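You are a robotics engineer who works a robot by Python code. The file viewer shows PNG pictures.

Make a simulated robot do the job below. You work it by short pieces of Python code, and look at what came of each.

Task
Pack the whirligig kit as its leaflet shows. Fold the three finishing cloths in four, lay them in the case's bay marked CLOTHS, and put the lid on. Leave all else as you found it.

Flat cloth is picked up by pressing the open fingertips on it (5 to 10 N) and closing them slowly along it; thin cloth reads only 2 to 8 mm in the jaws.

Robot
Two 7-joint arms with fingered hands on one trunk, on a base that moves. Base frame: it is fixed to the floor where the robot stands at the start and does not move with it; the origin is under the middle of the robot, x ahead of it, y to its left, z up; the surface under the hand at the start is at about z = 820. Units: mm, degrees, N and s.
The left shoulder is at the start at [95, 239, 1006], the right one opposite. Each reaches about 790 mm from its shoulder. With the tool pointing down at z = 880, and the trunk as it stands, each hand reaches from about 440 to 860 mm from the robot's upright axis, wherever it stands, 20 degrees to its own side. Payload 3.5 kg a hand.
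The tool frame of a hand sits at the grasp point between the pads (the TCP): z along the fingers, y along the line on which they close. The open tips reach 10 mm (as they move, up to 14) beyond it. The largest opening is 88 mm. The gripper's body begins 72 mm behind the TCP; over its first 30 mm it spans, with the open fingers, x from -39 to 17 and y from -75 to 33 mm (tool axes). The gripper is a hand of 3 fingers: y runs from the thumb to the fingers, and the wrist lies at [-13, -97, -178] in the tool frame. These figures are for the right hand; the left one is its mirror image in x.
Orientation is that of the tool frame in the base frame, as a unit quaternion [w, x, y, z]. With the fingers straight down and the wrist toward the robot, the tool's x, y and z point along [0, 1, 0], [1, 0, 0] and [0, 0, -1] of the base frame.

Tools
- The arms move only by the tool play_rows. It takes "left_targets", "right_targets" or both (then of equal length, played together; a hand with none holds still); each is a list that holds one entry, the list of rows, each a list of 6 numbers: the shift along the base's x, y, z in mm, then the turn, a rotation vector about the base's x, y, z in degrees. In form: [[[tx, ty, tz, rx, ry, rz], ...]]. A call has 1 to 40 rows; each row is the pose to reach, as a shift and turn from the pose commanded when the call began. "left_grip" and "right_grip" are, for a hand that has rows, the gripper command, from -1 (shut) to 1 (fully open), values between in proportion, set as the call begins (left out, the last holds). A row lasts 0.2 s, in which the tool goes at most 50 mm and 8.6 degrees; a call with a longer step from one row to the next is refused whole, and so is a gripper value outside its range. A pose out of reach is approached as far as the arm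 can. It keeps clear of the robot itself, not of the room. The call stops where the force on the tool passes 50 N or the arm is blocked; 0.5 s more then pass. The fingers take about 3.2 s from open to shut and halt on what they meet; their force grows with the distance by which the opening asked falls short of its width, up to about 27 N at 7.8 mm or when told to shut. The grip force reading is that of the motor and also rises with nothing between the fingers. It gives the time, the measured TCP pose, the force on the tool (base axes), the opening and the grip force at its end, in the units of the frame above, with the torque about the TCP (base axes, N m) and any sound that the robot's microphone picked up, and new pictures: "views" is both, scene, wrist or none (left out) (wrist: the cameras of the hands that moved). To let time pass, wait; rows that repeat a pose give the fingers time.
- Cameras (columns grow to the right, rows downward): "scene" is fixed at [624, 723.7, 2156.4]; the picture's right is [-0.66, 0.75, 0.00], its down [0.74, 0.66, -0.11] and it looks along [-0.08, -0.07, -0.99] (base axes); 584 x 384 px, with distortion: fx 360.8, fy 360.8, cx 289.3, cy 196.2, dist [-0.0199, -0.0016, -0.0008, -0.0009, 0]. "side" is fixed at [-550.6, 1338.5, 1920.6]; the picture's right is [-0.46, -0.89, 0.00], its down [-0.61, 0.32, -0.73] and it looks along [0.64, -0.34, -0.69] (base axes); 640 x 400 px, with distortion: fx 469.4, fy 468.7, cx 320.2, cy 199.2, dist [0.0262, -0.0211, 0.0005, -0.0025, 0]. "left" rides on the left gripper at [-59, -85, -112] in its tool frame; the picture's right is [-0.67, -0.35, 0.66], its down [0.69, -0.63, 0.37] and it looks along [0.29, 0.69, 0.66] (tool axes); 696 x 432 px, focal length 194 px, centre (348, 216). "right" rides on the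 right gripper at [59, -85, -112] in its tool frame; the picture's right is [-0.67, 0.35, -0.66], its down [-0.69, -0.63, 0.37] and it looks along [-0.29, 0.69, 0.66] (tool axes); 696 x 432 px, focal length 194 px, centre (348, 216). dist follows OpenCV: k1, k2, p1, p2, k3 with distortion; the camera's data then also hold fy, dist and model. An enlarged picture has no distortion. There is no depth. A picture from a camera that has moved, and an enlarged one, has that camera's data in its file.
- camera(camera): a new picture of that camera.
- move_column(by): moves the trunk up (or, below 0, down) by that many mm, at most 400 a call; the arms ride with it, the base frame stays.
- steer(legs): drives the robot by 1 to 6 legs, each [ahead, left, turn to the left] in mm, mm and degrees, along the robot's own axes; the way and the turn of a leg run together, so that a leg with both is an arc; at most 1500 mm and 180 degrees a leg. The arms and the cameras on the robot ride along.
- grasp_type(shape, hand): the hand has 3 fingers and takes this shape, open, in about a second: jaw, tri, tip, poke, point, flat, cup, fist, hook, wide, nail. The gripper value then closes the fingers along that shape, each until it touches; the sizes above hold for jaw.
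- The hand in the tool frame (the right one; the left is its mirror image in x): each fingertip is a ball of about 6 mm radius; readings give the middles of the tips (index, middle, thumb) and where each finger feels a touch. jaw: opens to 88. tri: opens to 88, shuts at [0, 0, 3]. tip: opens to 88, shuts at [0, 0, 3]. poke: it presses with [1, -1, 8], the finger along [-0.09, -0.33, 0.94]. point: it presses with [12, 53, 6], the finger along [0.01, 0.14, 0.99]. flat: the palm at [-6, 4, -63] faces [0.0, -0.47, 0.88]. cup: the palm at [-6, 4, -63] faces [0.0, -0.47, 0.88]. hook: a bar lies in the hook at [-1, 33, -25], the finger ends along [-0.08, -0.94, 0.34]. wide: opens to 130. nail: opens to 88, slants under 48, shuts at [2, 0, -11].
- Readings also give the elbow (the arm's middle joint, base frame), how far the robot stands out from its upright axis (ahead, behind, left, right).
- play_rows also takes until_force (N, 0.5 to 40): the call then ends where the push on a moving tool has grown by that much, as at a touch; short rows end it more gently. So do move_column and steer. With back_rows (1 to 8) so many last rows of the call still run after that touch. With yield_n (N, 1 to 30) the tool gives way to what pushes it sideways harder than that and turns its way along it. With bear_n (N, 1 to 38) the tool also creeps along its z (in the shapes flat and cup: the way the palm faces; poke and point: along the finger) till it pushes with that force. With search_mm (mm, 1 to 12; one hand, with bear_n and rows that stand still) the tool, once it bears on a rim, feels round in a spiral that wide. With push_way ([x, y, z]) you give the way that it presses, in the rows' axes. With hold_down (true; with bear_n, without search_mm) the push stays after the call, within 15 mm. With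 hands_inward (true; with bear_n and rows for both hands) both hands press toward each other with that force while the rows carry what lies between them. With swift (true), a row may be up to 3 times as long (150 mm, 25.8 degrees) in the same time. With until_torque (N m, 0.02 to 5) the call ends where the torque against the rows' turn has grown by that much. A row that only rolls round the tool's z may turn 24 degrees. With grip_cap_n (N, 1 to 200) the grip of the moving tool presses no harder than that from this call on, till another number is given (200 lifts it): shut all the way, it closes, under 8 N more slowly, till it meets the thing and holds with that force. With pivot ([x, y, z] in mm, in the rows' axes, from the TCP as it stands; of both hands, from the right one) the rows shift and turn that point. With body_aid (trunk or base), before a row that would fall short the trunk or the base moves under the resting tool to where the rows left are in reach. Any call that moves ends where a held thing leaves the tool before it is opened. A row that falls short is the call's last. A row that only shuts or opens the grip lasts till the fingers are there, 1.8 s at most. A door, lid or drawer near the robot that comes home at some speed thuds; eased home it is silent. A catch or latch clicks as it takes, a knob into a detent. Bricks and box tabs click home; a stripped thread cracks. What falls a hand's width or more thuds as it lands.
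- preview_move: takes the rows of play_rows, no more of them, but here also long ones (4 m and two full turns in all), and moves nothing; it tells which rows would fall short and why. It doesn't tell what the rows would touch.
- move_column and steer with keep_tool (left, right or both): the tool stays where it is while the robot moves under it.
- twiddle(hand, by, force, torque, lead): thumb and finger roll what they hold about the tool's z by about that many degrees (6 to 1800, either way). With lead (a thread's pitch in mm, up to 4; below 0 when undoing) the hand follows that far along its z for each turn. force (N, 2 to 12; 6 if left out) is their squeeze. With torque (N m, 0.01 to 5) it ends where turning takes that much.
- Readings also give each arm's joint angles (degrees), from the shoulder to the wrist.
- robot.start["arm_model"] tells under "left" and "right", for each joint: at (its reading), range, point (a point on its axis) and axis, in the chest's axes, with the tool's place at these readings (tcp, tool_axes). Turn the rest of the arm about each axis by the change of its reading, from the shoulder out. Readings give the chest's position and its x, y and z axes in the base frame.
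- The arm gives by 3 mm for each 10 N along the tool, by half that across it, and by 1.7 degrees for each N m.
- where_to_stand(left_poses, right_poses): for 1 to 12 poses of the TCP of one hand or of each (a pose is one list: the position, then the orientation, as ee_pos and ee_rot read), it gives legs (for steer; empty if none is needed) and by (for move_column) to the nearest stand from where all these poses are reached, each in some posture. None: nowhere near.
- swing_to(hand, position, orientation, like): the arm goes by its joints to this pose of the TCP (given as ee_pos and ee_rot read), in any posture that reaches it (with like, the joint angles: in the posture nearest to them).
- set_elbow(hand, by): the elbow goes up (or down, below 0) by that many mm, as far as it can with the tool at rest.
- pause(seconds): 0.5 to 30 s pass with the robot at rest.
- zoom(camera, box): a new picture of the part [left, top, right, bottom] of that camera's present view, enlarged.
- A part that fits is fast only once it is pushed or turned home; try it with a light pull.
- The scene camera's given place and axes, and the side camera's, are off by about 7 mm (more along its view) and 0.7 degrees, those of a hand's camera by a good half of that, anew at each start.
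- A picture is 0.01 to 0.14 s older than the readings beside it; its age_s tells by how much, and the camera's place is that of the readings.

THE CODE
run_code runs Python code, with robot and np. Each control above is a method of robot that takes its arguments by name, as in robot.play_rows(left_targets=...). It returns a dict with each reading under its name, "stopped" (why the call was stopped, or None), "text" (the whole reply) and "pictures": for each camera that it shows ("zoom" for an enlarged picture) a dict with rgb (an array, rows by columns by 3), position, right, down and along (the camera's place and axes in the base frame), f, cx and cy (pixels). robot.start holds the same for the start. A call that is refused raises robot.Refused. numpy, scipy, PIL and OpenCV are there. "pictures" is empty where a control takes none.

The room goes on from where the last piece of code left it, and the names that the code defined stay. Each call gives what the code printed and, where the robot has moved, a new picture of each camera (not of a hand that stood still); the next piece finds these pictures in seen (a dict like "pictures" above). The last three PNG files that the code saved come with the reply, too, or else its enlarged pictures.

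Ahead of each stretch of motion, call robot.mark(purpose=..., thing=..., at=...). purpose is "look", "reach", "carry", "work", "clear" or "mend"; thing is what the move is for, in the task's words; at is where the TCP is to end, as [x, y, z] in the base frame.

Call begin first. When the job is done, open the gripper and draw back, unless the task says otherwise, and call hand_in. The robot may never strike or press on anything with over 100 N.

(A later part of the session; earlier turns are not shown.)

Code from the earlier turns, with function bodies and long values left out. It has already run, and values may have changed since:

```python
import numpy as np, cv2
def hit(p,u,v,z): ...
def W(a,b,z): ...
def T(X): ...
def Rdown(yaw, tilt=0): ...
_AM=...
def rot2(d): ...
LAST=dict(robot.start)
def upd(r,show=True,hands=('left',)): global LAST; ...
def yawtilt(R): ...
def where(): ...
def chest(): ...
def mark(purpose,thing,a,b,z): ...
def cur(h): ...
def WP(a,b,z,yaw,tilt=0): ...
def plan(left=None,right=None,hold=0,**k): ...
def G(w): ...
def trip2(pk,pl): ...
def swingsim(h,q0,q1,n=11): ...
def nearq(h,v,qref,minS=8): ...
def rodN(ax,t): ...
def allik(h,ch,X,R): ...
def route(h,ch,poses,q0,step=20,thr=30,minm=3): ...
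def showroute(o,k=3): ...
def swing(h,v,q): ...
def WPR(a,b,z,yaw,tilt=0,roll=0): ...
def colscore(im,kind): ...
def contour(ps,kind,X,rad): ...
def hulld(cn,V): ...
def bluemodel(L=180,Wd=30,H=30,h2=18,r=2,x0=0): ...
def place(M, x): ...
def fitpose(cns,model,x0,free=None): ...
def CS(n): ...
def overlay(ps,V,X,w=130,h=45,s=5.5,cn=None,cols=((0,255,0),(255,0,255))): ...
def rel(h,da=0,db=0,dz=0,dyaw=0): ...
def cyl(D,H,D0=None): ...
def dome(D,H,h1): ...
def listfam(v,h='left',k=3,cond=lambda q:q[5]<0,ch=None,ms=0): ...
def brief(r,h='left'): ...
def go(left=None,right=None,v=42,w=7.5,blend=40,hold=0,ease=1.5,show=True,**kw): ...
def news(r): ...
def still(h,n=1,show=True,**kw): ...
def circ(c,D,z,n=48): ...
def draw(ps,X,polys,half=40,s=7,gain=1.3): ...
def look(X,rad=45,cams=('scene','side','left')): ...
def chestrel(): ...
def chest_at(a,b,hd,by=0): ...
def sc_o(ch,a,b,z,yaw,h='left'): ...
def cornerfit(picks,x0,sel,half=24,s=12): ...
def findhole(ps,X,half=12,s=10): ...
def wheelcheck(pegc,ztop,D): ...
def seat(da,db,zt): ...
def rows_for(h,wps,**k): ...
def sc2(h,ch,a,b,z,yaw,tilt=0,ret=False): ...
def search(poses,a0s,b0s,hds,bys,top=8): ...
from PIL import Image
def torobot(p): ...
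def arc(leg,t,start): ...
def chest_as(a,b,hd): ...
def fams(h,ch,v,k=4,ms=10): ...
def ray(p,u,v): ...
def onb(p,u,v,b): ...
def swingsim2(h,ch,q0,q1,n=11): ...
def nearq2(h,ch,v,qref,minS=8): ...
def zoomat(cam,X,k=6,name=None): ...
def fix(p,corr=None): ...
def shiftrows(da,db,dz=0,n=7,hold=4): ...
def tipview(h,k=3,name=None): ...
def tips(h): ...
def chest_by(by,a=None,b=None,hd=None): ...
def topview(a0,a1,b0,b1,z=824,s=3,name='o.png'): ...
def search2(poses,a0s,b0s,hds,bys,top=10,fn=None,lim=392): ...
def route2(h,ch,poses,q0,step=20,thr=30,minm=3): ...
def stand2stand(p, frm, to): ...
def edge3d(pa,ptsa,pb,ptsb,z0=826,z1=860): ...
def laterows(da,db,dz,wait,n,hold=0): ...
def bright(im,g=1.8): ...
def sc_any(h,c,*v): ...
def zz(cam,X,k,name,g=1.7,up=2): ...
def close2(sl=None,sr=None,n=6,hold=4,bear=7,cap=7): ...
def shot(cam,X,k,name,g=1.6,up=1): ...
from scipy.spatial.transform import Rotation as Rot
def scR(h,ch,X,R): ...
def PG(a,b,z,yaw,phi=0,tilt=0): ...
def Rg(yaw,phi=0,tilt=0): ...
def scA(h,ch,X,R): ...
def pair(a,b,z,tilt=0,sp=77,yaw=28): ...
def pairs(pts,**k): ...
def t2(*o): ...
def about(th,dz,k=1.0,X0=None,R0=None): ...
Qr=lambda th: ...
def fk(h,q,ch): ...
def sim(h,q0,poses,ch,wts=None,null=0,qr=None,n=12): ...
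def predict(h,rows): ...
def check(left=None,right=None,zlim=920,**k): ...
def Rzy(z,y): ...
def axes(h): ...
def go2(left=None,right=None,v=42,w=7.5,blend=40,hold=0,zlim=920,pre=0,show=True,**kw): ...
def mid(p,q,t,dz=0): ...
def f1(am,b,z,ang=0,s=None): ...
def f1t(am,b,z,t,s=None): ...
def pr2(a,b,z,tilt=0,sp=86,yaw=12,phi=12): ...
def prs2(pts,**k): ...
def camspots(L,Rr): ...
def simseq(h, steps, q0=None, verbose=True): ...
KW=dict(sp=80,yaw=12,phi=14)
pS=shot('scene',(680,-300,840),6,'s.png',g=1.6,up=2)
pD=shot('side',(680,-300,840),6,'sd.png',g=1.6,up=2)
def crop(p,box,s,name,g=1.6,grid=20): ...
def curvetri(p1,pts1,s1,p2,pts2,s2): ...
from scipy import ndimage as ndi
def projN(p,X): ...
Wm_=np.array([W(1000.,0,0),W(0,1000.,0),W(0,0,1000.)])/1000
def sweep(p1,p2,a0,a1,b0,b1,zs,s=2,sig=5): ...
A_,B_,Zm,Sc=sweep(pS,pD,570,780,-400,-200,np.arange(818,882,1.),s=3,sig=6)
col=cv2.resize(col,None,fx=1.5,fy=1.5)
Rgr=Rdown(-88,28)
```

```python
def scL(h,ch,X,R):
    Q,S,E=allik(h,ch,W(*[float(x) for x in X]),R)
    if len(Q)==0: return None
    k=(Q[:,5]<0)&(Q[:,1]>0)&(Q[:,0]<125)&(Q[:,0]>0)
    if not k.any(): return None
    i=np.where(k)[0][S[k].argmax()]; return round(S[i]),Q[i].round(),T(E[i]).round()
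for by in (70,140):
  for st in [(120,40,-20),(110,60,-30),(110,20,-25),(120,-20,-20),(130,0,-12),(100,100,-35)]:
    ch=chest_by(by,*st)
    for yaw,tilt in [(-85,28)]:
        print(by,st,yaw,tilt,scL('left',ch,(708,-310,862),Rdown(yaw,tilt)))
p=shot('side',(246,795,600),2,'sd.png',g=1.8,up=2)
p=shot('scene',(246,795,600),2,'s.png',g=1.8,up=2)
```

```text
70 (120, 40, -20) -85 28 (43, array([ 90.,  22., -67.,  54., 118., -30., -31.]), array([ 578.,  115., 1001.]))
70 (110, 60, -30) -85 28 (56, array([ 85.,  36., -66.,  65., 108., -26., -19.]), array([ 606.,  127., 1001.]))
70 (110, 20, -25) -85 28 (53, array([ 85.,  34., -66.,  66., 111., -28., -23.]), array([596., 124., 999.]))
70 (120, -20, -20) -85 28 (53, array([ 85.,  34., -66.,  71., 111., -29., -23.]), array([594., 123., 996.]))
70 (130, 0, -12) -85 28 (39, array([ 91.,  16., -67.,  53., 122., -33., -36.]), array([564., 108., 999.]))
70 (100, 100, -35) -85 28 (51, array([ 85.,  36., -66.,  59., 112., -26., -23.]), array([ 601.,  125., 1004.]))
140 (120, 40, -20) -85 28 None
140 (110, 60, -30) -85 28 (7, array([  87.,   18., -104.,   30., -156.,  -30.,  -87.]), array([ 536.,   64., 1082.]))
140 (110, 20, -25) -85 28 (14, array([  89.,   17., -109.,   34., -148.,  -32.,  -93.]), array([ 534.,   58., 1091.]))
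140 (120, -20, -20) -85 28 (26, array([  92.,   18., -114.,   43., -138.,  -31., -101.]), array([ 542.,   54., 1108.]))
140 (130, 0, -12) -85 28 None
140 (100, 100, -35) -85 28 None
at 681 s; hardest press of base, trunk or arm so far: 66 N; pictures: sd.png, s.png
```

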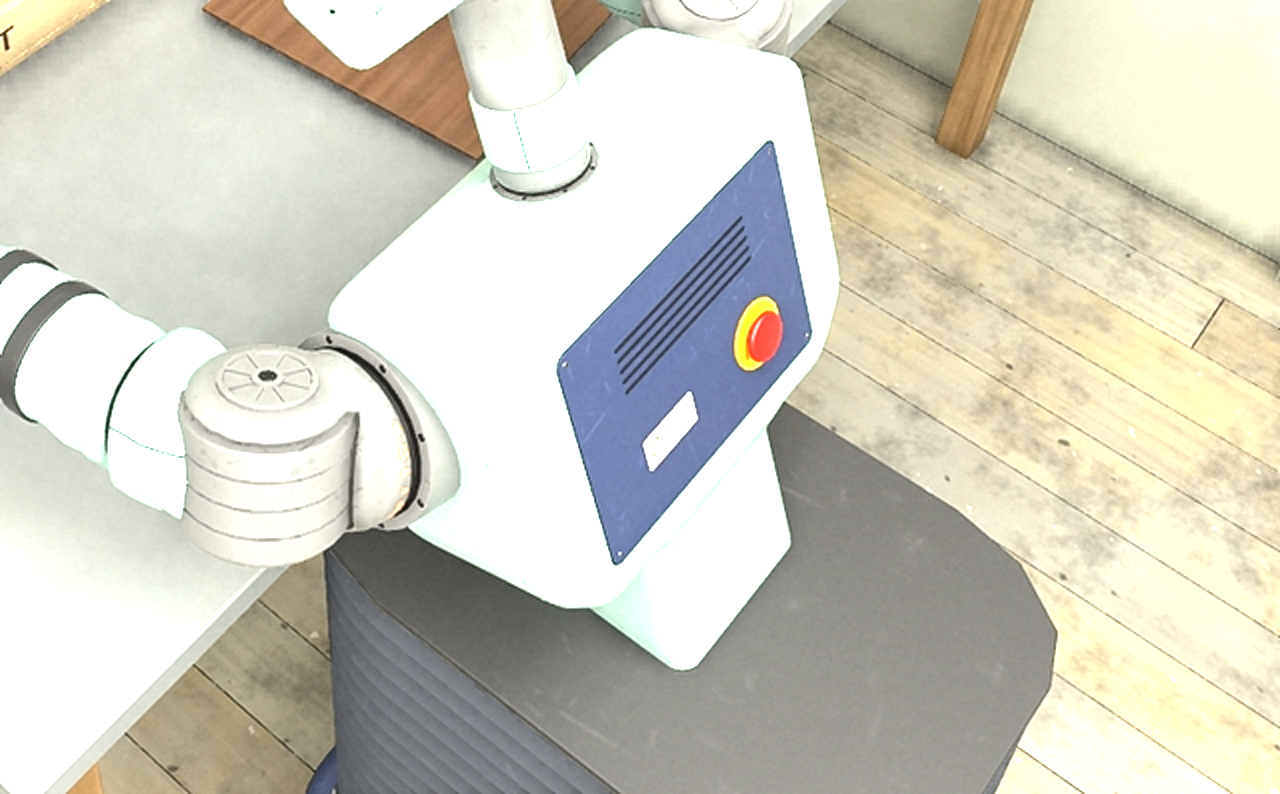

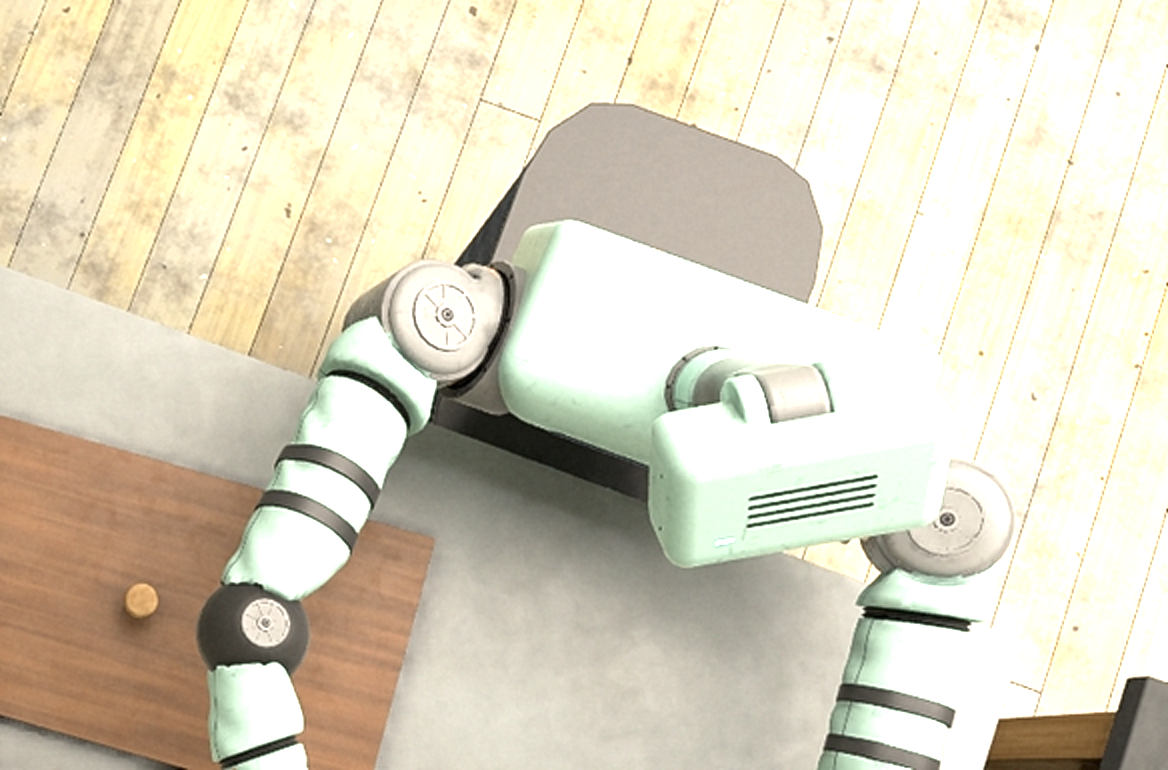

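```python
def tostand(P_,st,st0=None):
    # table point seen from stand st0 -> where it is when the base is at st
    a0,b0,h0=where() if st0 is None else st0
    d=rot2(st[2]-h0)@np.array([P_[0]-a0,P_[1]-b0]); return np.array([st[0]+d[0],st[1]+d[1],P_[2]])
def posetostand(p,st,st0=None):
    h0=(where() if st0 is None else st0)[2]
    return (W(*tostand(T(p[0]),st,st0)),Rot.from_euler('z',st[2]-h0,degrees=True)*p[1])
ST=(125,90,-32)
for Rend in [WP(760,620,1010,10,5),WP(740,660,1000,0,0),WP(780,640,1000,-10,10),WP(800,640,1020,15,15)]:
    Rw=[pr2(1000,795,960,18,**KW)[1],Rend]
    a=plan(None,Rw,v=42,w=7.5,blend=40,ease=1.5); p=predict('right',a['right_targets'][0])
    print(T(Rend[0]),p['q'],p['mg'].min(),p['E'],'->',tostand(p['E'],ST).round(),'hand',tostand(T(Rend[0]),ST).round())
Lend=WP(900,860,990,-50,25)
Lw=[pr2(1010,815,960,20,**KW)[0],Lend]
Lpre=posetostand(Lend,ST); print(T(Lpre[0]),yawtilt(Lpre[1]))
for by in (0,40):
    simseq('left',[('arm',chest(),Lw),('keep',[chest_by(by,*ST)],Lpre),('arm',chest_by(by,*ST),[WP(700,-280,930,-85,28),WP(708,-310,862,-85,28)])])
```

```text
[ 760.  620. 1010.] [141.  88. -83. 126. 116. -89.  88.] 18.0 [ 526.  332. 1131.] -> [ 116. -453. 1131.] hand [ 467. -332. 1010.]
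[ 740.  660. 1000.] [148.  78. -90. 126. 122. -98. 110.] 18.0 [ 552.  373. 1164.] -> [ 159. -432. 1164.] hand [ 471. -288. 1000.]
[ 780.  640. 1000.] [ 147.   77.  -92.  126.  111. -102.  122.] 18.0 [ 559.  376. 1161.] -> [ 167. -433. 1161.] hand [ 494. -326. 1000.]
[ 800.  640. 1020.] [135.  86. -81. 124. 101. -78.  83.] 20.0 [ 540.  336. 1124.] -> [ 130. -457. 1124.] hand [ 511. -337. 1020.]
[ 712.2 -202.7  990. ] (np.float64(-81.9), 25.0, 0.0)
  left arm zmin 948.0 E [ 655. 1177.  948.] q [ 89.  52. -28.  96.  96. -75.  28.] mg 48.0 j 4 q4min 58.0
  left keep zmin 948.0 E [672. 196. 948.] q [ 89.  52. -28.  96.  96. -75.  28.] mg 48.0 j 4 q4min 96.0
  left arm zmin 873.0 E [640. 120. 873.] q [ 82.  32. -34.  80.  79. -57.  10.] mg 48.0 j 4 q4min 80.0
  left arm zmin 948.0 E [ 655. 1177.  948.] q [ 89.  52. -28.  96.  96. -75.  28.] mg 48.0 j 4 q4min 58.0
  left keep zmin 970.0 E [650. 206. 970.] q [ 80.  48. -30.  94.  92. -69.  22.] mg 50.0 j 4 q4min 94.0
  left arm zmin 905.0 E [611. 122. 905.] q [ 76.  27. -35.  72.  80. -50.  -1.] mg 50.0 j 2 q4min 72.0
at 681 s; hardest press of base, trunk or arm so far: 66 N; pictures: none, as the robot has not moved
```

```python
for ST in [(125,150,-37),(130,130,-36)]:
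  for Lend in [WP(900,860,960,-48,25),WP(930,840,960,-48,28)]:
    Lw=[pr2(1020,815,950,20,**KW)[0],Lend]
    for by in (80,100):
        Lpre=posetostand(Lend,ST); Lpre=(Lpre[0]+[0,0,by*1.1],Lpre[1]); print(ST,by,T(Lpre[0]),yawtilt(Lpre[1]))
        q=simseq('left',[('arm',chest(),Lw)],verbose=by==80)
        ch=chest_by(by,*ST); X,R,_,_=fk('left',q,ch); print('   rides to',T(X),yawtilt(R))
        simseq('left',[('keep',[ch],Lpre),('arm',ch,[WP(700,-280,930,-85,28),WP(708,-310,862,-85,28)])],q0=q)
  print('right elbow',tostand([555,372,1160],ST).round(),'hand',tostand([780,640,1000],ST).round())
```

```text
(125, 150, -37) 80 [ 684.5 -192.8 1048. ] (np.float64(-84.9), 25.0, 0.0)
  left arm zmin 933.0 E [ 649. 1184.  933.] q [ 85.  52. -30. 100.  91. -71.  30.] mg 44.0 j 4 q4min 57.0
   rides to [ 650.9 -167.4 1130. ] (np.float64(-88.0), 30.1, 5.8)
  left keep zmin 1033.0 E [ 643.  221. 1033.] q [ 80.  46. -33.  89.  92. -68.  21.] mg 55.0 j 4 q4min 89.0
  left arm zmin 961.0 E [579. 117. 961.] q [ 76.  20. -35.  49.  85. -41. -19.] mg 43.0 j 2 q4min 49.0
(125, 150, -37) 100 [ 684.5 -192.8 1070. ] (np.float64(-84.9), 25.0, 0.0)
   rides to [ 641.  -160.  1171.5] (np.float64(-88.9), 31.3, 7.3)
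  left keep zmin 1059.0 E [ 634.  221. 1059.] q [ 79.  45. -33.  86.  93. -67.  19.] mg 58.0 j 4 q4min 86.0
  left arm zmin 985.0 E [559. 106. 987.] q [ 76.  15. -32.  39.  91. -39. -32.] mg 37.0 j 4 q4min 39.0
(125, 150, -37) 80 [ 696.5 -226.8 1048. ] (np.float64(-84.9), 28.0, 0.0)
  left arm zmin 929.0 E [ 661. 1161.  929.] q [ 87.  47. -31.  93.  87. -66.  25.] mg 51.0 j 4 q4min 57.0
   rides to [ 662.6 -201.3 1134.1] (np.float64(-88.4), 33.1, 5.8)
  left keep zmin 1032.0 E [ 637.  194. 1032.] q [ 82.  42. -34.  81.  90. -62.  15.] mg 63.0 j 4 q4min 81.0
  left arm zmin 963.0 E [580. 118. 963.] q [ 76.  20. -36.  49.  86. -41. -19.] mg 43.0 j 2 q4min 49.0
(125, 150, -37) 100 [ 696.5 -226.8 1070. ] (np.float64(-84.9), 28.0, 0.0)
   rides to [ 652.6 -193.7 1176.7] (np.float64(-89.5), 34.3, 7.3)
  left keep zmin 1059.0 E [ 627.  194. 1059.] q [ 81.  40. -34.  77.  91. -62.  12.] mg 63.0 j 2 q4min 77.0
  left arm zmin 986.0 E [559. 106. 988.] q [ 76.  15. -33.  39.  92. -39. -32.] mg 37.0 j 4 q4min 39.0
right elbow [ 116. -376. 1160.] hand [ 456. -297. 1000.]
(130, 130, -36) 80 [ 695.4 -202.9 1048. ] (np.float64(-83.9), 25.0, -0.0)
  left arm zmin 933.0 E [ 649. 1184.  933.] q [ 85.  52. -30. 100.  91. -71.  30.] mg 44.0 j 4 q4min 57.0
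   rides to [ 661.3 -178.2 1130. ] (np.float64(-87.0), 30.1, 5.8)
  left keep zmin 1033.0 E [ 647.  210. 1033.] q [ 80.  46. -33.  89.  92. -68.  21.] mg 55.0 j 4 q4min 89.0
  left arm zmin 952.0 E [590. 121. 952.] q [ 74.  22. -36.  57.  83. -42. -14.] mg 45.0 j 2 q4min 57.0
(130, 130, -36) 100 [ 695.4 -202.9 1070. ] (np.float64(-83.9), 25.0, -0.0)
   rides to [ 651.3 -170.9 1171.5] (np.float64(-87.9), 31.3, 7.3)
  left keep zmin 1059.0 E [ 638.  210. 1059.] q [ 79.  45. -33.  86.  93. -67.  19.] mg 58.0 j 4 q4min 86.0
  left arm zmin 974.0 E [571. 113. 974.] q [ 72.  18. -35.  48.  88. -40. -24.] mg 41.0 j 2 q4min 48.0
(130, 130, -36) 80 [ 708.  -236.7 1048. ] (np.float64(-83.9), 28.0, 0.0)
  left arm zmin 929.0 E [ 661. 1161.  929.] q [ 87.  47. -31.  93.  87. -66.  25.] mg 51.0 j 4 q4min 57.0
   rides to [ 673.7 -211.8 1134.1] (np.float64(-87.4), 33.1, 5.8)
  left keep zmin 1032.0 E [ 641.  183. 1032.] q [ 82.  42. -34.  81.  90. -62.  15.] mg 63.0 j 4 q4min 81.0
  left arm zmin 953.0 E [591. 122. 953.] q [ 74.  23. -37.  57.  84. -41. -14.] mg 46.0 j 2 q4min 57.0
(130, 130, -36) 100 [ 708.  -236.7 1070. ] (np.float64(-83.9), 28.0, 0.0)
   rides to [ 663.5 -204.4 1176.7] (np.float64(-88.5), 34.3, 7.3)
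  left keep zmin 1059.0 E [ 631.  182. 1059.] q [ 81.  40. -34.  77.  91. -62.  12.] mg 63.0 j 2 q4min 77.0
  left arm zmin 975.0 E [572. 114. 975.] q [ 72.  19. -36.  48.  88. -39. -24.] mg 42.0 j 2 q4min 48.0
right elbow [ 130. -396. 1160.] hand [ 469. -311. 1000.]
at 681 s; hardest press of base, trunk or arm so far: 66 N; pictures: none, as the robot has not moved
```

```python
ST=(128,145,-37)
Lw=[pr2(1020,818,960,20,**KW)[0],WP(905,860,1020,-48,26)]
Rw=[pr2(990,790,965,18,**KW)[1],WP(780,650,1030,-5,10)]
a=plan(Lw,Rw,v=42,w=7.5,blend=40,ease=1.5)
XL,RL=cur('left'); XR,RR=cur('right')
for rl,rr in zip(a['left_targets'][0],a['right_targets'][0]):
    l=(XL+rl[:3],Rot.from_rotvec(np.radians(rl[3:]))*RL); r=(XR+rr[:3],Rot.from_rotvec(np.radians(rr[3:]))*RR)
    c=camspots(l,r); print(T(l[0]).round(),T(r[0]).round(),round(np.linalg.norm(c[0]-c[1])))
mark('clear','purple finishing cloth',905,860,1020)
r=go2(Lw,Rw,left_grip=G(36),right_grip=G(34))
print('right elbow at stand',tostand(T(LAST['right_elbow']),ST).round(),'left elbow',tostand(T(LAST['left_elbow']),ST).round())
topview(850,1170,670,930,z=845,s=3,name='o.png')
```

```text
[1060.  849.  921.] [1055.  765.  922.] 76
[1040.  853.  940.] [1024.  758.  943.] 88
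[1019.  857.  958.] [992. 748. 961.] 103
[997. 858. 972.] [958. 735. 975.] 121
[980. 859. 981.] [925. 719. 985.] 138
[962. 859. 990.] [891. 703. 996.] 157
[945. 859. 999.] [ 858.  687. 1006.] 176
[ 928.  860. 1008.] [ 825.  671. 1016.] 195
[ 911.  860. 1017.] [ 791.  655. 1027.] 215
[ 905.  860. 1020.] [ 780.  650. 1030.] 222
  left elbow zmin 955.0 bmin 1070.0 end [ 661. 1170.  967.] q [ 93.  51. -28.  95.  96. -78.  32.] min margin 49.0 j 4 |q6|min 63.0
  right elbow zmin 1031.0 bmin 377.0 end [ 555.  377. 1167.] q [ 148.   77.  -90.  122.  114. -101.  114.] min margin 22.0 j 1 |q6|min 43.0
  10 rows: every row is in reach
t 684.1 stopped: None base [246.7 798.2  -0.1] chest z 982.4
  left [ 904.3  860.1 1020.2] yaw/tilt/roll (np.float64(-48.0), 26.1, 0.3) F [ 0.7 -1.5 -2.2] w 35.0 gf 0.0 q [ 93  51 -28  95  96 -78  32] elbow [ 658. 1172.  966.]
  right [ 779.2  649.5 1030.3] yaw/tilt/roll (np.float64(-4.7), 9.8, -0.3) F [-0.6  0.1  0.4] w 32.8 gf 0.1 q [ 147   77  -88  122  114 -101  113] elbow [ 553.  378. 1164.]
right elbow at stand [ 121. -375. 1164.] left elbow [681. 197. 966.]
at 684 s; hardest press of base, trunk or arm so far: 66 N; pictures: scene, right, left, side, o.png
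```

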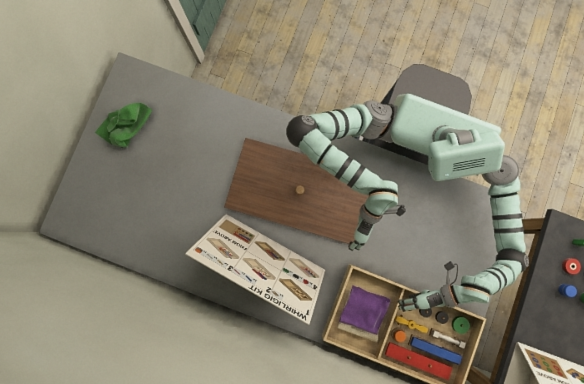

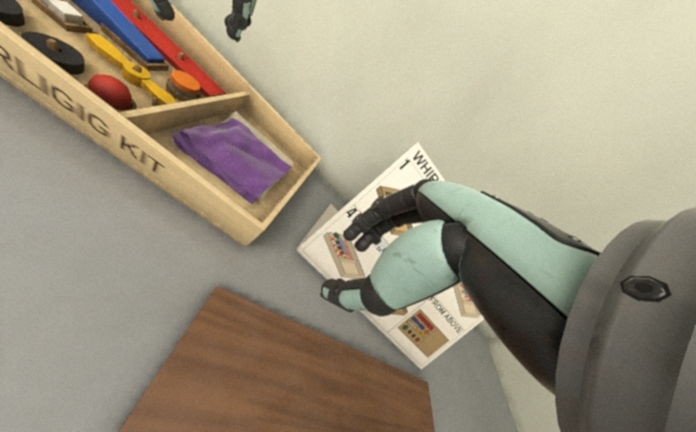

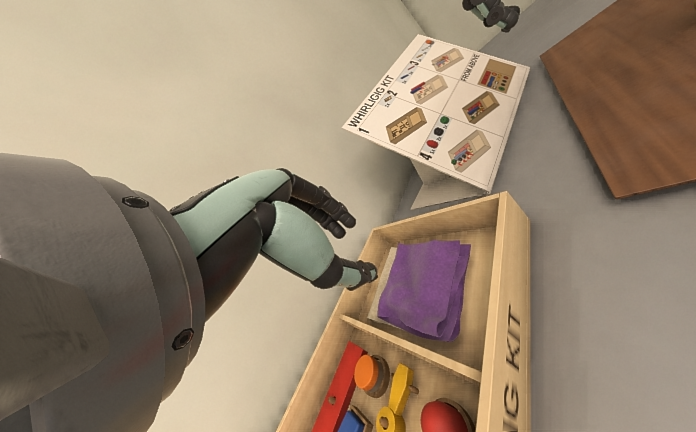

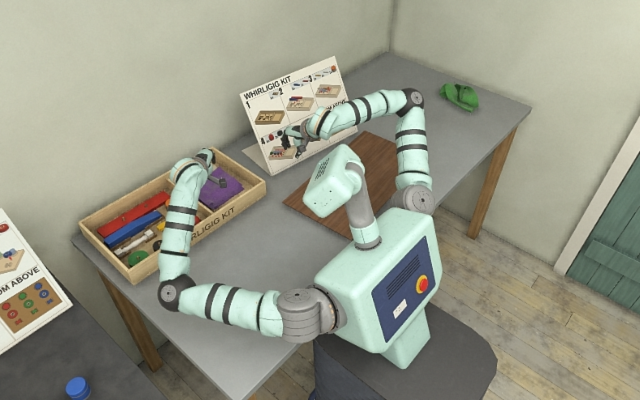

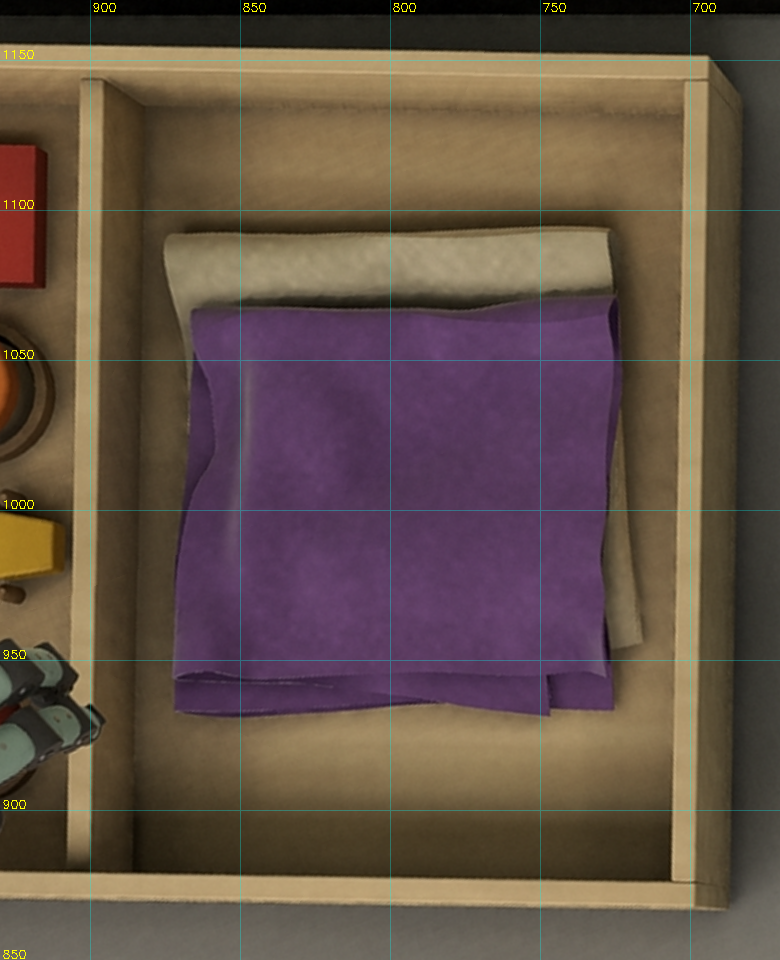

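```python
def legs_via(pts):
    a0,b0,h0=where(); out=[]
    for a,b,hd in pts:
        th=hd-h0; c=rot2(-h0)@np.array([a-a0,b-b0]); v=rot2(-th/2)@c/np.sinc(np.radians(th)/2/np.pi)
        out.append([float(v[0]),float(v[1]),float(th)]); a0,b0,h0=a,b,hd
    return out
mark('reach','green finishing cloth',708,-310,862)
lg=legs_via([(135,700,0),(126,147,-37)]); print(lg)
r=robot.steer(legs=lg); upd(r,True,('left','right')); news(r)
if not r.get('stopped') and where()[0]<140:
    r=robot.move_column(by=75); upd(r,True,('left','right')); news(r)
pL=shot('left',(710,-305,860),4,'l.png',g=1.4)
pS=shot('scene',(680,-300,840),6,'s.png',g=1.6,up=2)
```

```text
[[-111.6066658618394, -98.30603377565464, 0.10000000000000142], [169.87087070664612, -536.5533338161811, -37.0]]
t 688.2 stopped: None base [130.4 134.  -35.7] chest z 982.3
  left [ 698.2 -199.7 1020.3] yaw/tilt/roll (np.float64(-83.8), 25.9, 0.3) F [-0.4 -2.3 -1.1] w 35.0 gf 0.1 q [ 93  51 -28  95  96 -78  32] elbow [681. 199. 966.]
  right [ 473.8 -297.3 1029.5] yaw/tilt/roll (np.float64(-40.5), 9.8, -0.1) F [ 0.4 -0.1  0.5] w 32.8 gf 0.1 q [ 147   77  -88  122  114 -102  113] elbow [ 133. -384. 1165.]
  >> {'hardest press of base, trunk or arm so far': '66 N'}
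t 689.7 stopped: None base [130.2 139.1 -35.7] chest z 1070.6
  left [ 701.1 -197.4 1093. ] yaw/tilt/roll (np.float64(-83.9), 25.8, 0.5) F [ 0.4 -2.3 -1.7] w 35.0 gf 0.0 q [ 88  49 -35  85  97 -69  22] elbow [ 649.  215. 1069.]
  right [ 476.7 -295.  1102.7] yaw/tilt/roll (np.float64(-40.5), 9.7, 0.0) F [-1.9 -0.4  1.1] w 32.8 gf 0.1 q [ 128   72  -80  117  107 -100  110] elbow [ 126. -372. 1234.]
  >> {'hardest press of base, trunk or arm so far': '66 N'}
at 690 s; hardest press of base, trunk or arm so far: 66 N; pictures: scene, right, left, side, l.png, s.png
```

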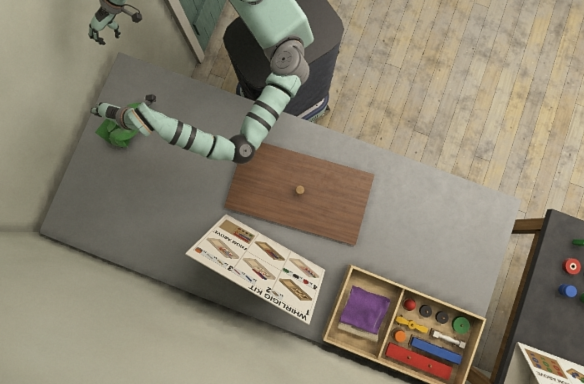

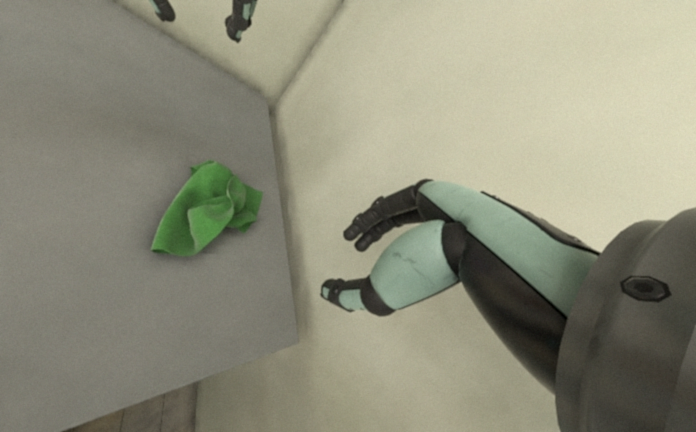

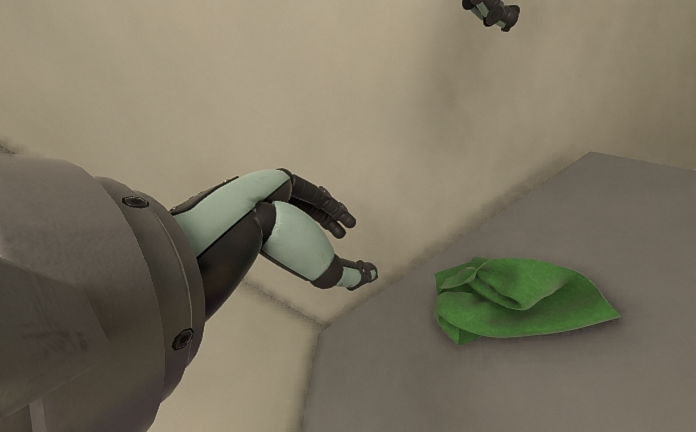

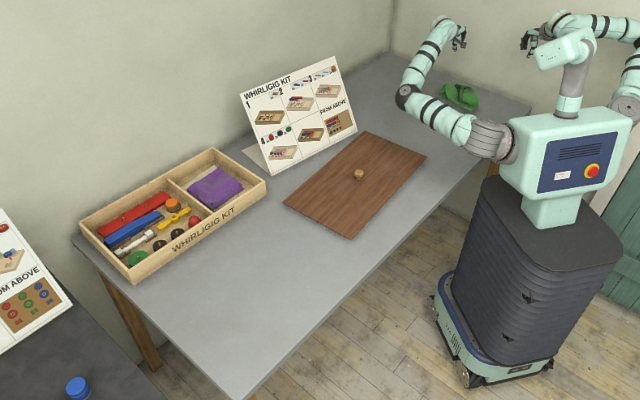

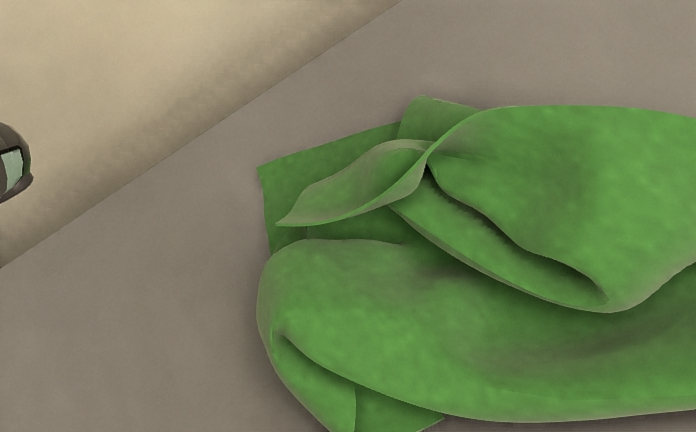

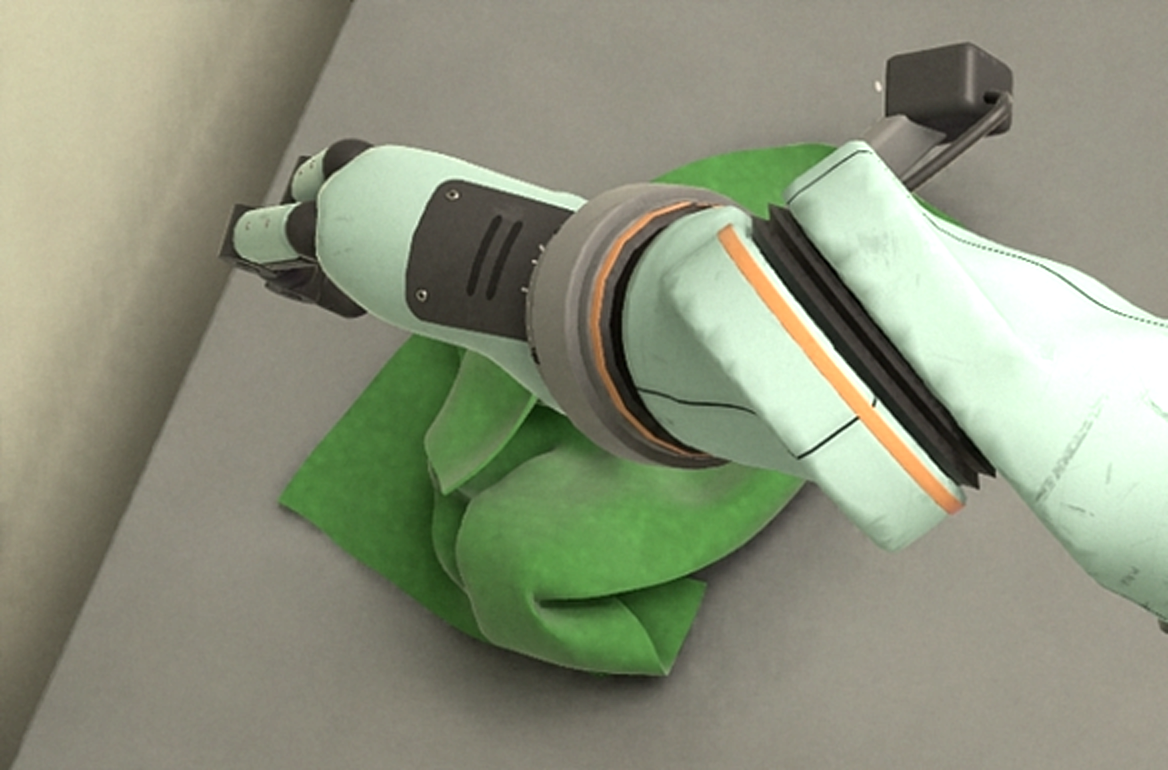

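```python
pL1=pL
r=go2([WP(704,-270,915,-85,32)],None)
pL=shot('left',(710,-305,860),3,'l.png',g=1.5,up=2)
pR=shot('right',(710,-305,860),5,'r.png',g=1.5,up=2)
```

```text
left elbow zmin 957.0 bmin 176.0 end [616. 176. 957.] q [ 72.  33. -38.  75.  80. -43.  -0.] min margin 56.0 j 2 |q6|min 43.0
  7 rows: every row is in reach
t 692.1 stopped: None base [130.3 139.1 -35.7] chest z 1070.6
  left [ 701.9 -270.2  917.9] yaw/tilt/roll (np.float64(-84.9), 32.0, -0.3) F [ 1.1 -1.2 -0.6] w 35.0 gf 0.1 q [ 72  33 -38  75  80 -43   1] elbow [616. 178. 958.]
at 692 s; hardest press of base, trunk or arm so far: 66 N; pictures: scene, left, side, l.png, r.png
```

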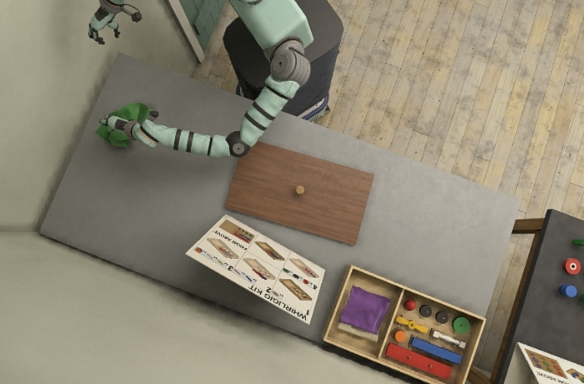

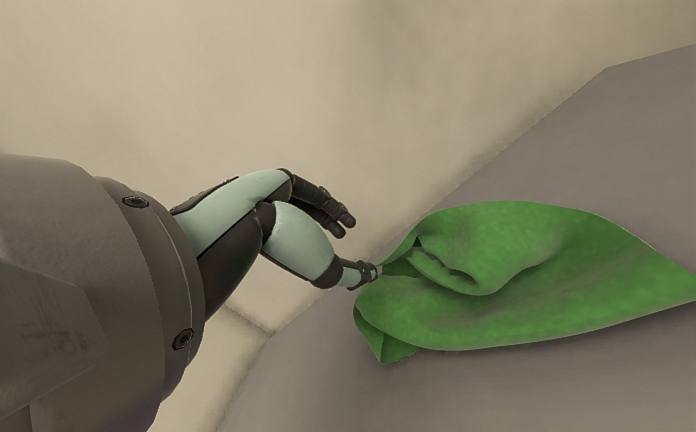

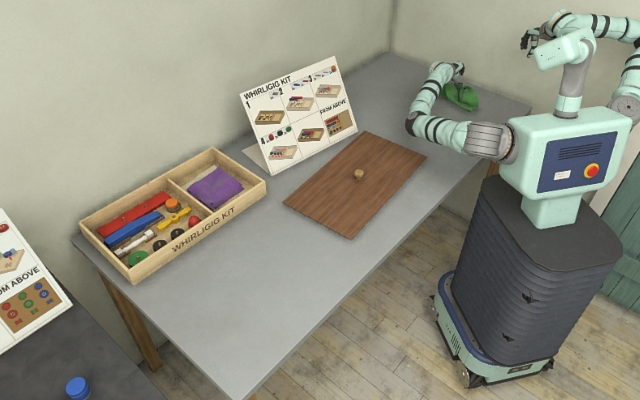

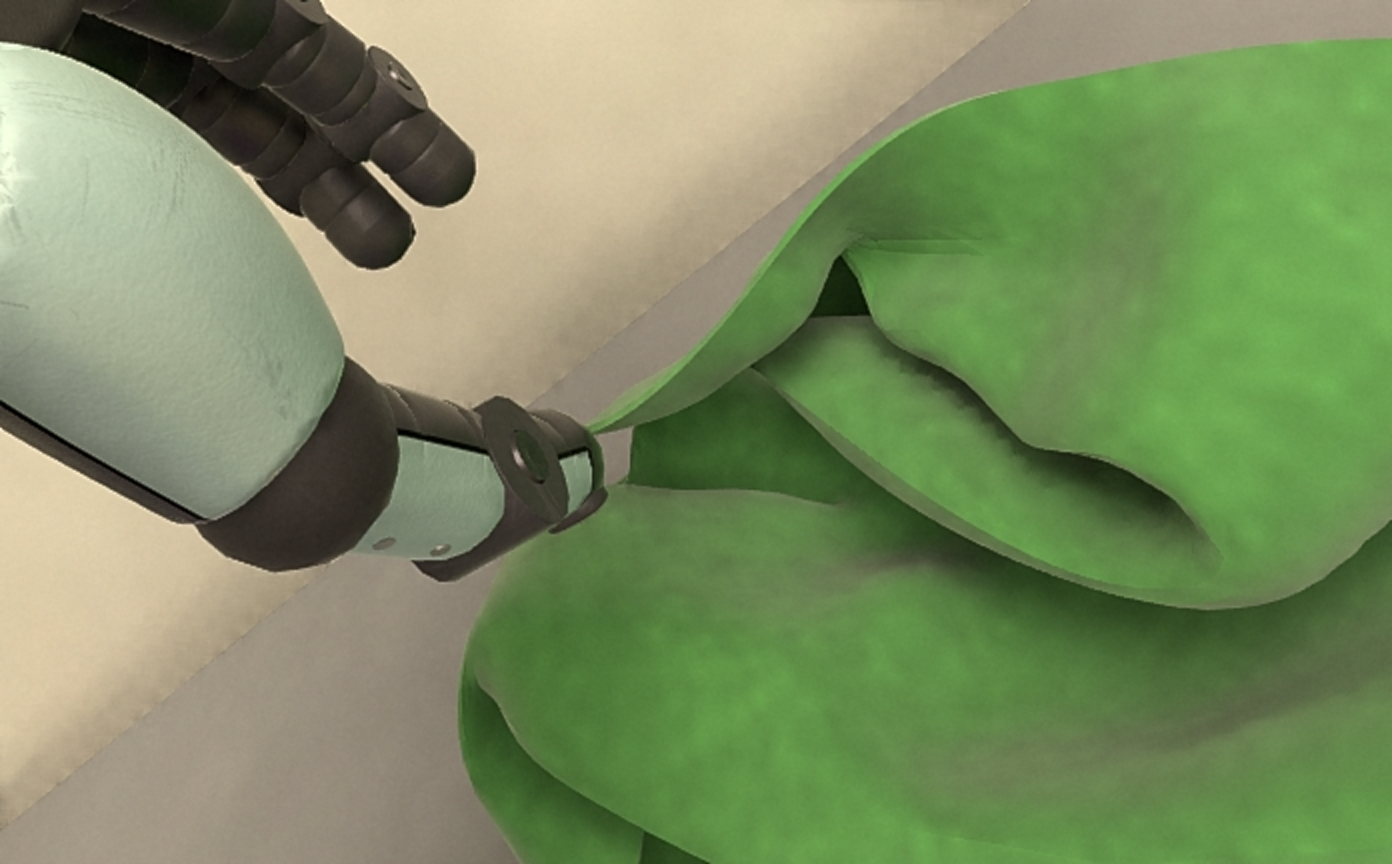

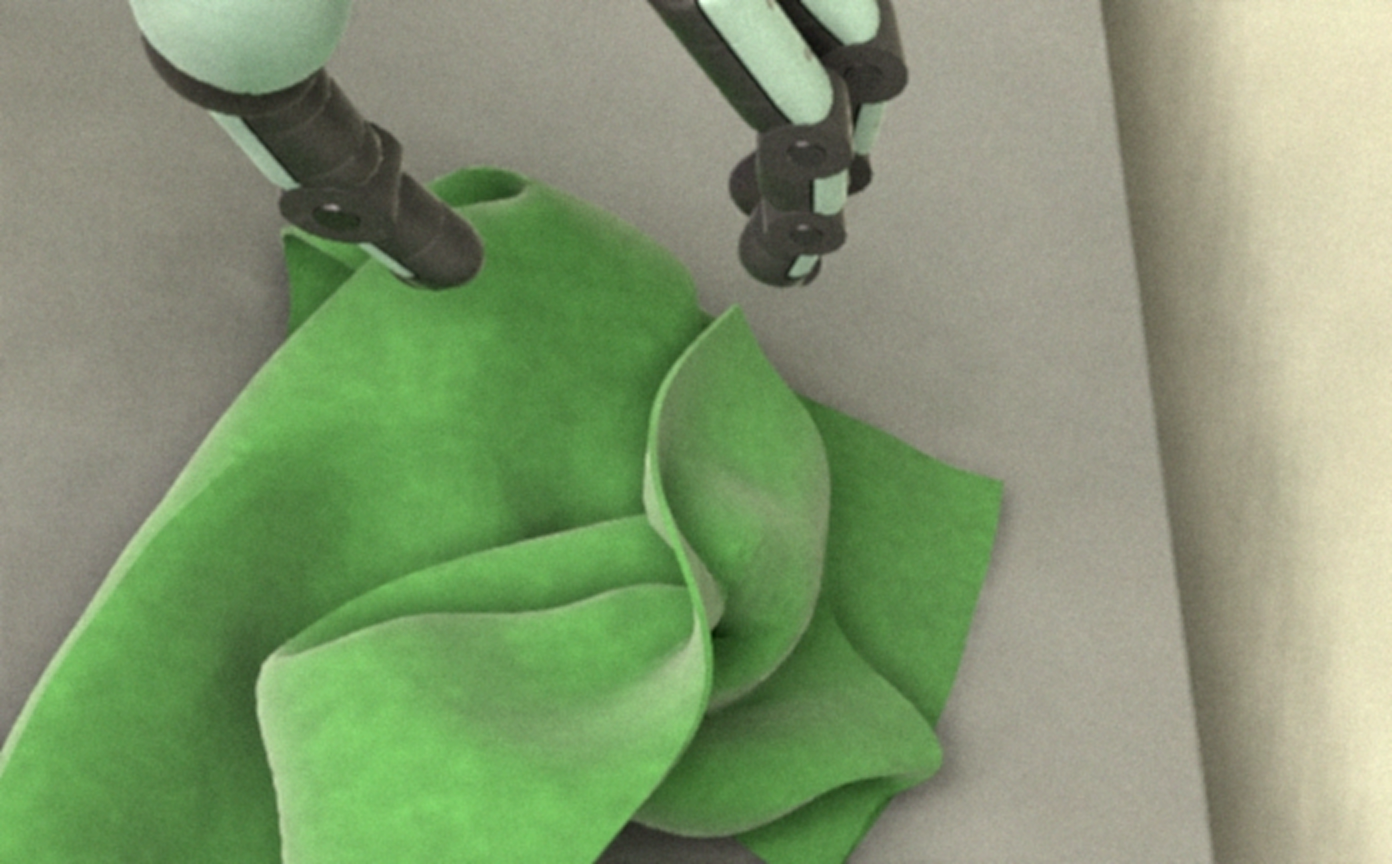

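```python
print('tip',t2((pR,735,307,2),(pL1,277,223,1)),t2((pR,735,307,2),(pS,445,493,2)),t2((pL1,277,223,1),(pS,445,493,2)))
print('A'); curvetri(pL,[(615,420),(640,402),(700,350),(740,300),(770,258)],2,pR,[(735,307),(690,345),(660,390),(650,450),(660,505),(690,570),(708,640)],2)
print('B'); curvetri(pL1,[(292,203),(310,185),(345,168),(380,143)],1,pR,[(735,307),(770,365),(805,402),(828,460),(825,560),(805,640),(765,685),(710,712)],2)
print('mound'); curvetri(pL,[(610,485),(680,490),(750,490),(835,505)],2,pS,[(458,560),(470,500),(510,475),(555,450)],2)
print('fold2'); curvetri(pL,[(755,370),(820,435),(900,495),(1000,550)],2,pR,[(648,515),(560,532),(480,552),(400,578),(320,615),(270,660)],2)
print(tips('left'))
# where rays of the mound's outline pass
for u,v in [(610,485),(680,490),(750,490)]:
    print([T(hit(pL,u/2,v/2,z)) for z in (860,850,840)])
```

```text
tip (array([ 733.1, -308.3,  873.2]), [0.3, 0.3]) (array([ 731. , -307.2,  875.1]), [0.1, 0.1]) (array([ 731.4, -305. ,  877.9]), [0.4, 0.4])
A
(615, 420) [680. 360.] [ 714.5 -297.7  874.7] 0.0
(640, 402) [668. 379.] [ 707.9 -295.   876.1] 0.1
(700, 350) [653. 429.] [ 693.3 -291.9  878.7] 0.1
(740, 300) [653. 466.] [ 682.7 -290.8  881.8] 0.1
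(770, 258) [658. 496.] [ 675.  -291.   883.9] 0.0
B
(292, 203) [756. 342.] [ 722.9 -310.6  876.1] 0.0
(310, 185) [820. 439.] [ 718.4 -330.   857.2] 0.0
(345, 168) [826. 519.] [ 703.1 -333.3  851.2] 0.1
(380, 143) [822. 572.] [ 683.6 -328.6  859.1] 0.1
mound
(610, 485) [469. 504.] [ 730.2 -307.7  859.5] 0.0
(680, 490) [478. 495.] [ 725.2 -314.1  846. ] 0.0
(750, 490) [520. 469.] [ 712.6 -306.8  842.8] 0.0
(835, 505) [533. 462.] [ 707.3 -314.5  824.4] 0.0
fold2
(755, 370) [648. 515.] [ 688.8 -296.7  864.9] 3.6
(820, 435) [628. 519.] [ 692.5 -296.8  851.1] 0.1
(900, 495) [519. 542.] [ 685.1 -280.4  847.2] 0.0
(1000, 550) [415. 573.] [ 676.2 -265.6  844. ] 0.1
[[ 699.2 -292.6  927.7]
 [ 712.5 -291.9  927.6]
 [ 699.6 -250.   902.4]]
[array([ 729.7, -306.8,  860. ]), array([ 738.8, -322.7,  850. ]), array([ 747.8, -338.6,  840. ])]
[array([ 714.5, -293.5,  860. ]), array([ 722.1, -308.2,  850. ]), array([ 729.8, -322.8,  840. ])]
[array([ 701.5, -283.3,  860. ]), array([ 707.9, -297. ,  850. ]), array([ 714.3, -310.7,  840. ])]
at 692 s; hardest press of base, trunk or arm so far: 66 N; pictures: none, as the robot has not moved
```

```python
r=go2([WP(710,-288,886,-90,38),WP(710,-310,868,-90,38)],None,v=12,blend=10,zlim=912,left_grip=G(26))
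print(tips('left'))
pL=shot('left',(710,-305,865),4,'l.png',g=1.5,up=2)
pR=shot('right',(710,-305,865),6,'r.png',g=1.5,up=2)
```

```text
left elbow zmin 934.0 bmin 129.0 end [584. 129. 935.] q [ 72.  21. -31.  54. 100. -38. -39.] min margin 44.0 j 2 |q6|min 38.0
  7 rows: every row is in reach
t 693.9 stopped: None base [130.3 139.1 -35.7] chest z 1070.6
  left [ 710.9 -310.5  867. ] yaw/tilt/roll (np.float64(-89.8), 38.0, -0.1) F [-0.3 -0.5 -1.3] w 27.2 gf 0.0 q [ 72  20 -30  53 100 -38 -40] elbow [583. 130. 935.]
[[ 705.6 -327.7  876.4]
 [ 720.  -326.8  876.4]
 [ 711.5 -296.2  853.7]]
at 694 s; hardest press of base, trunk or arm so far: 66 N; pictures: scene, left, side, l.png, r.png
```

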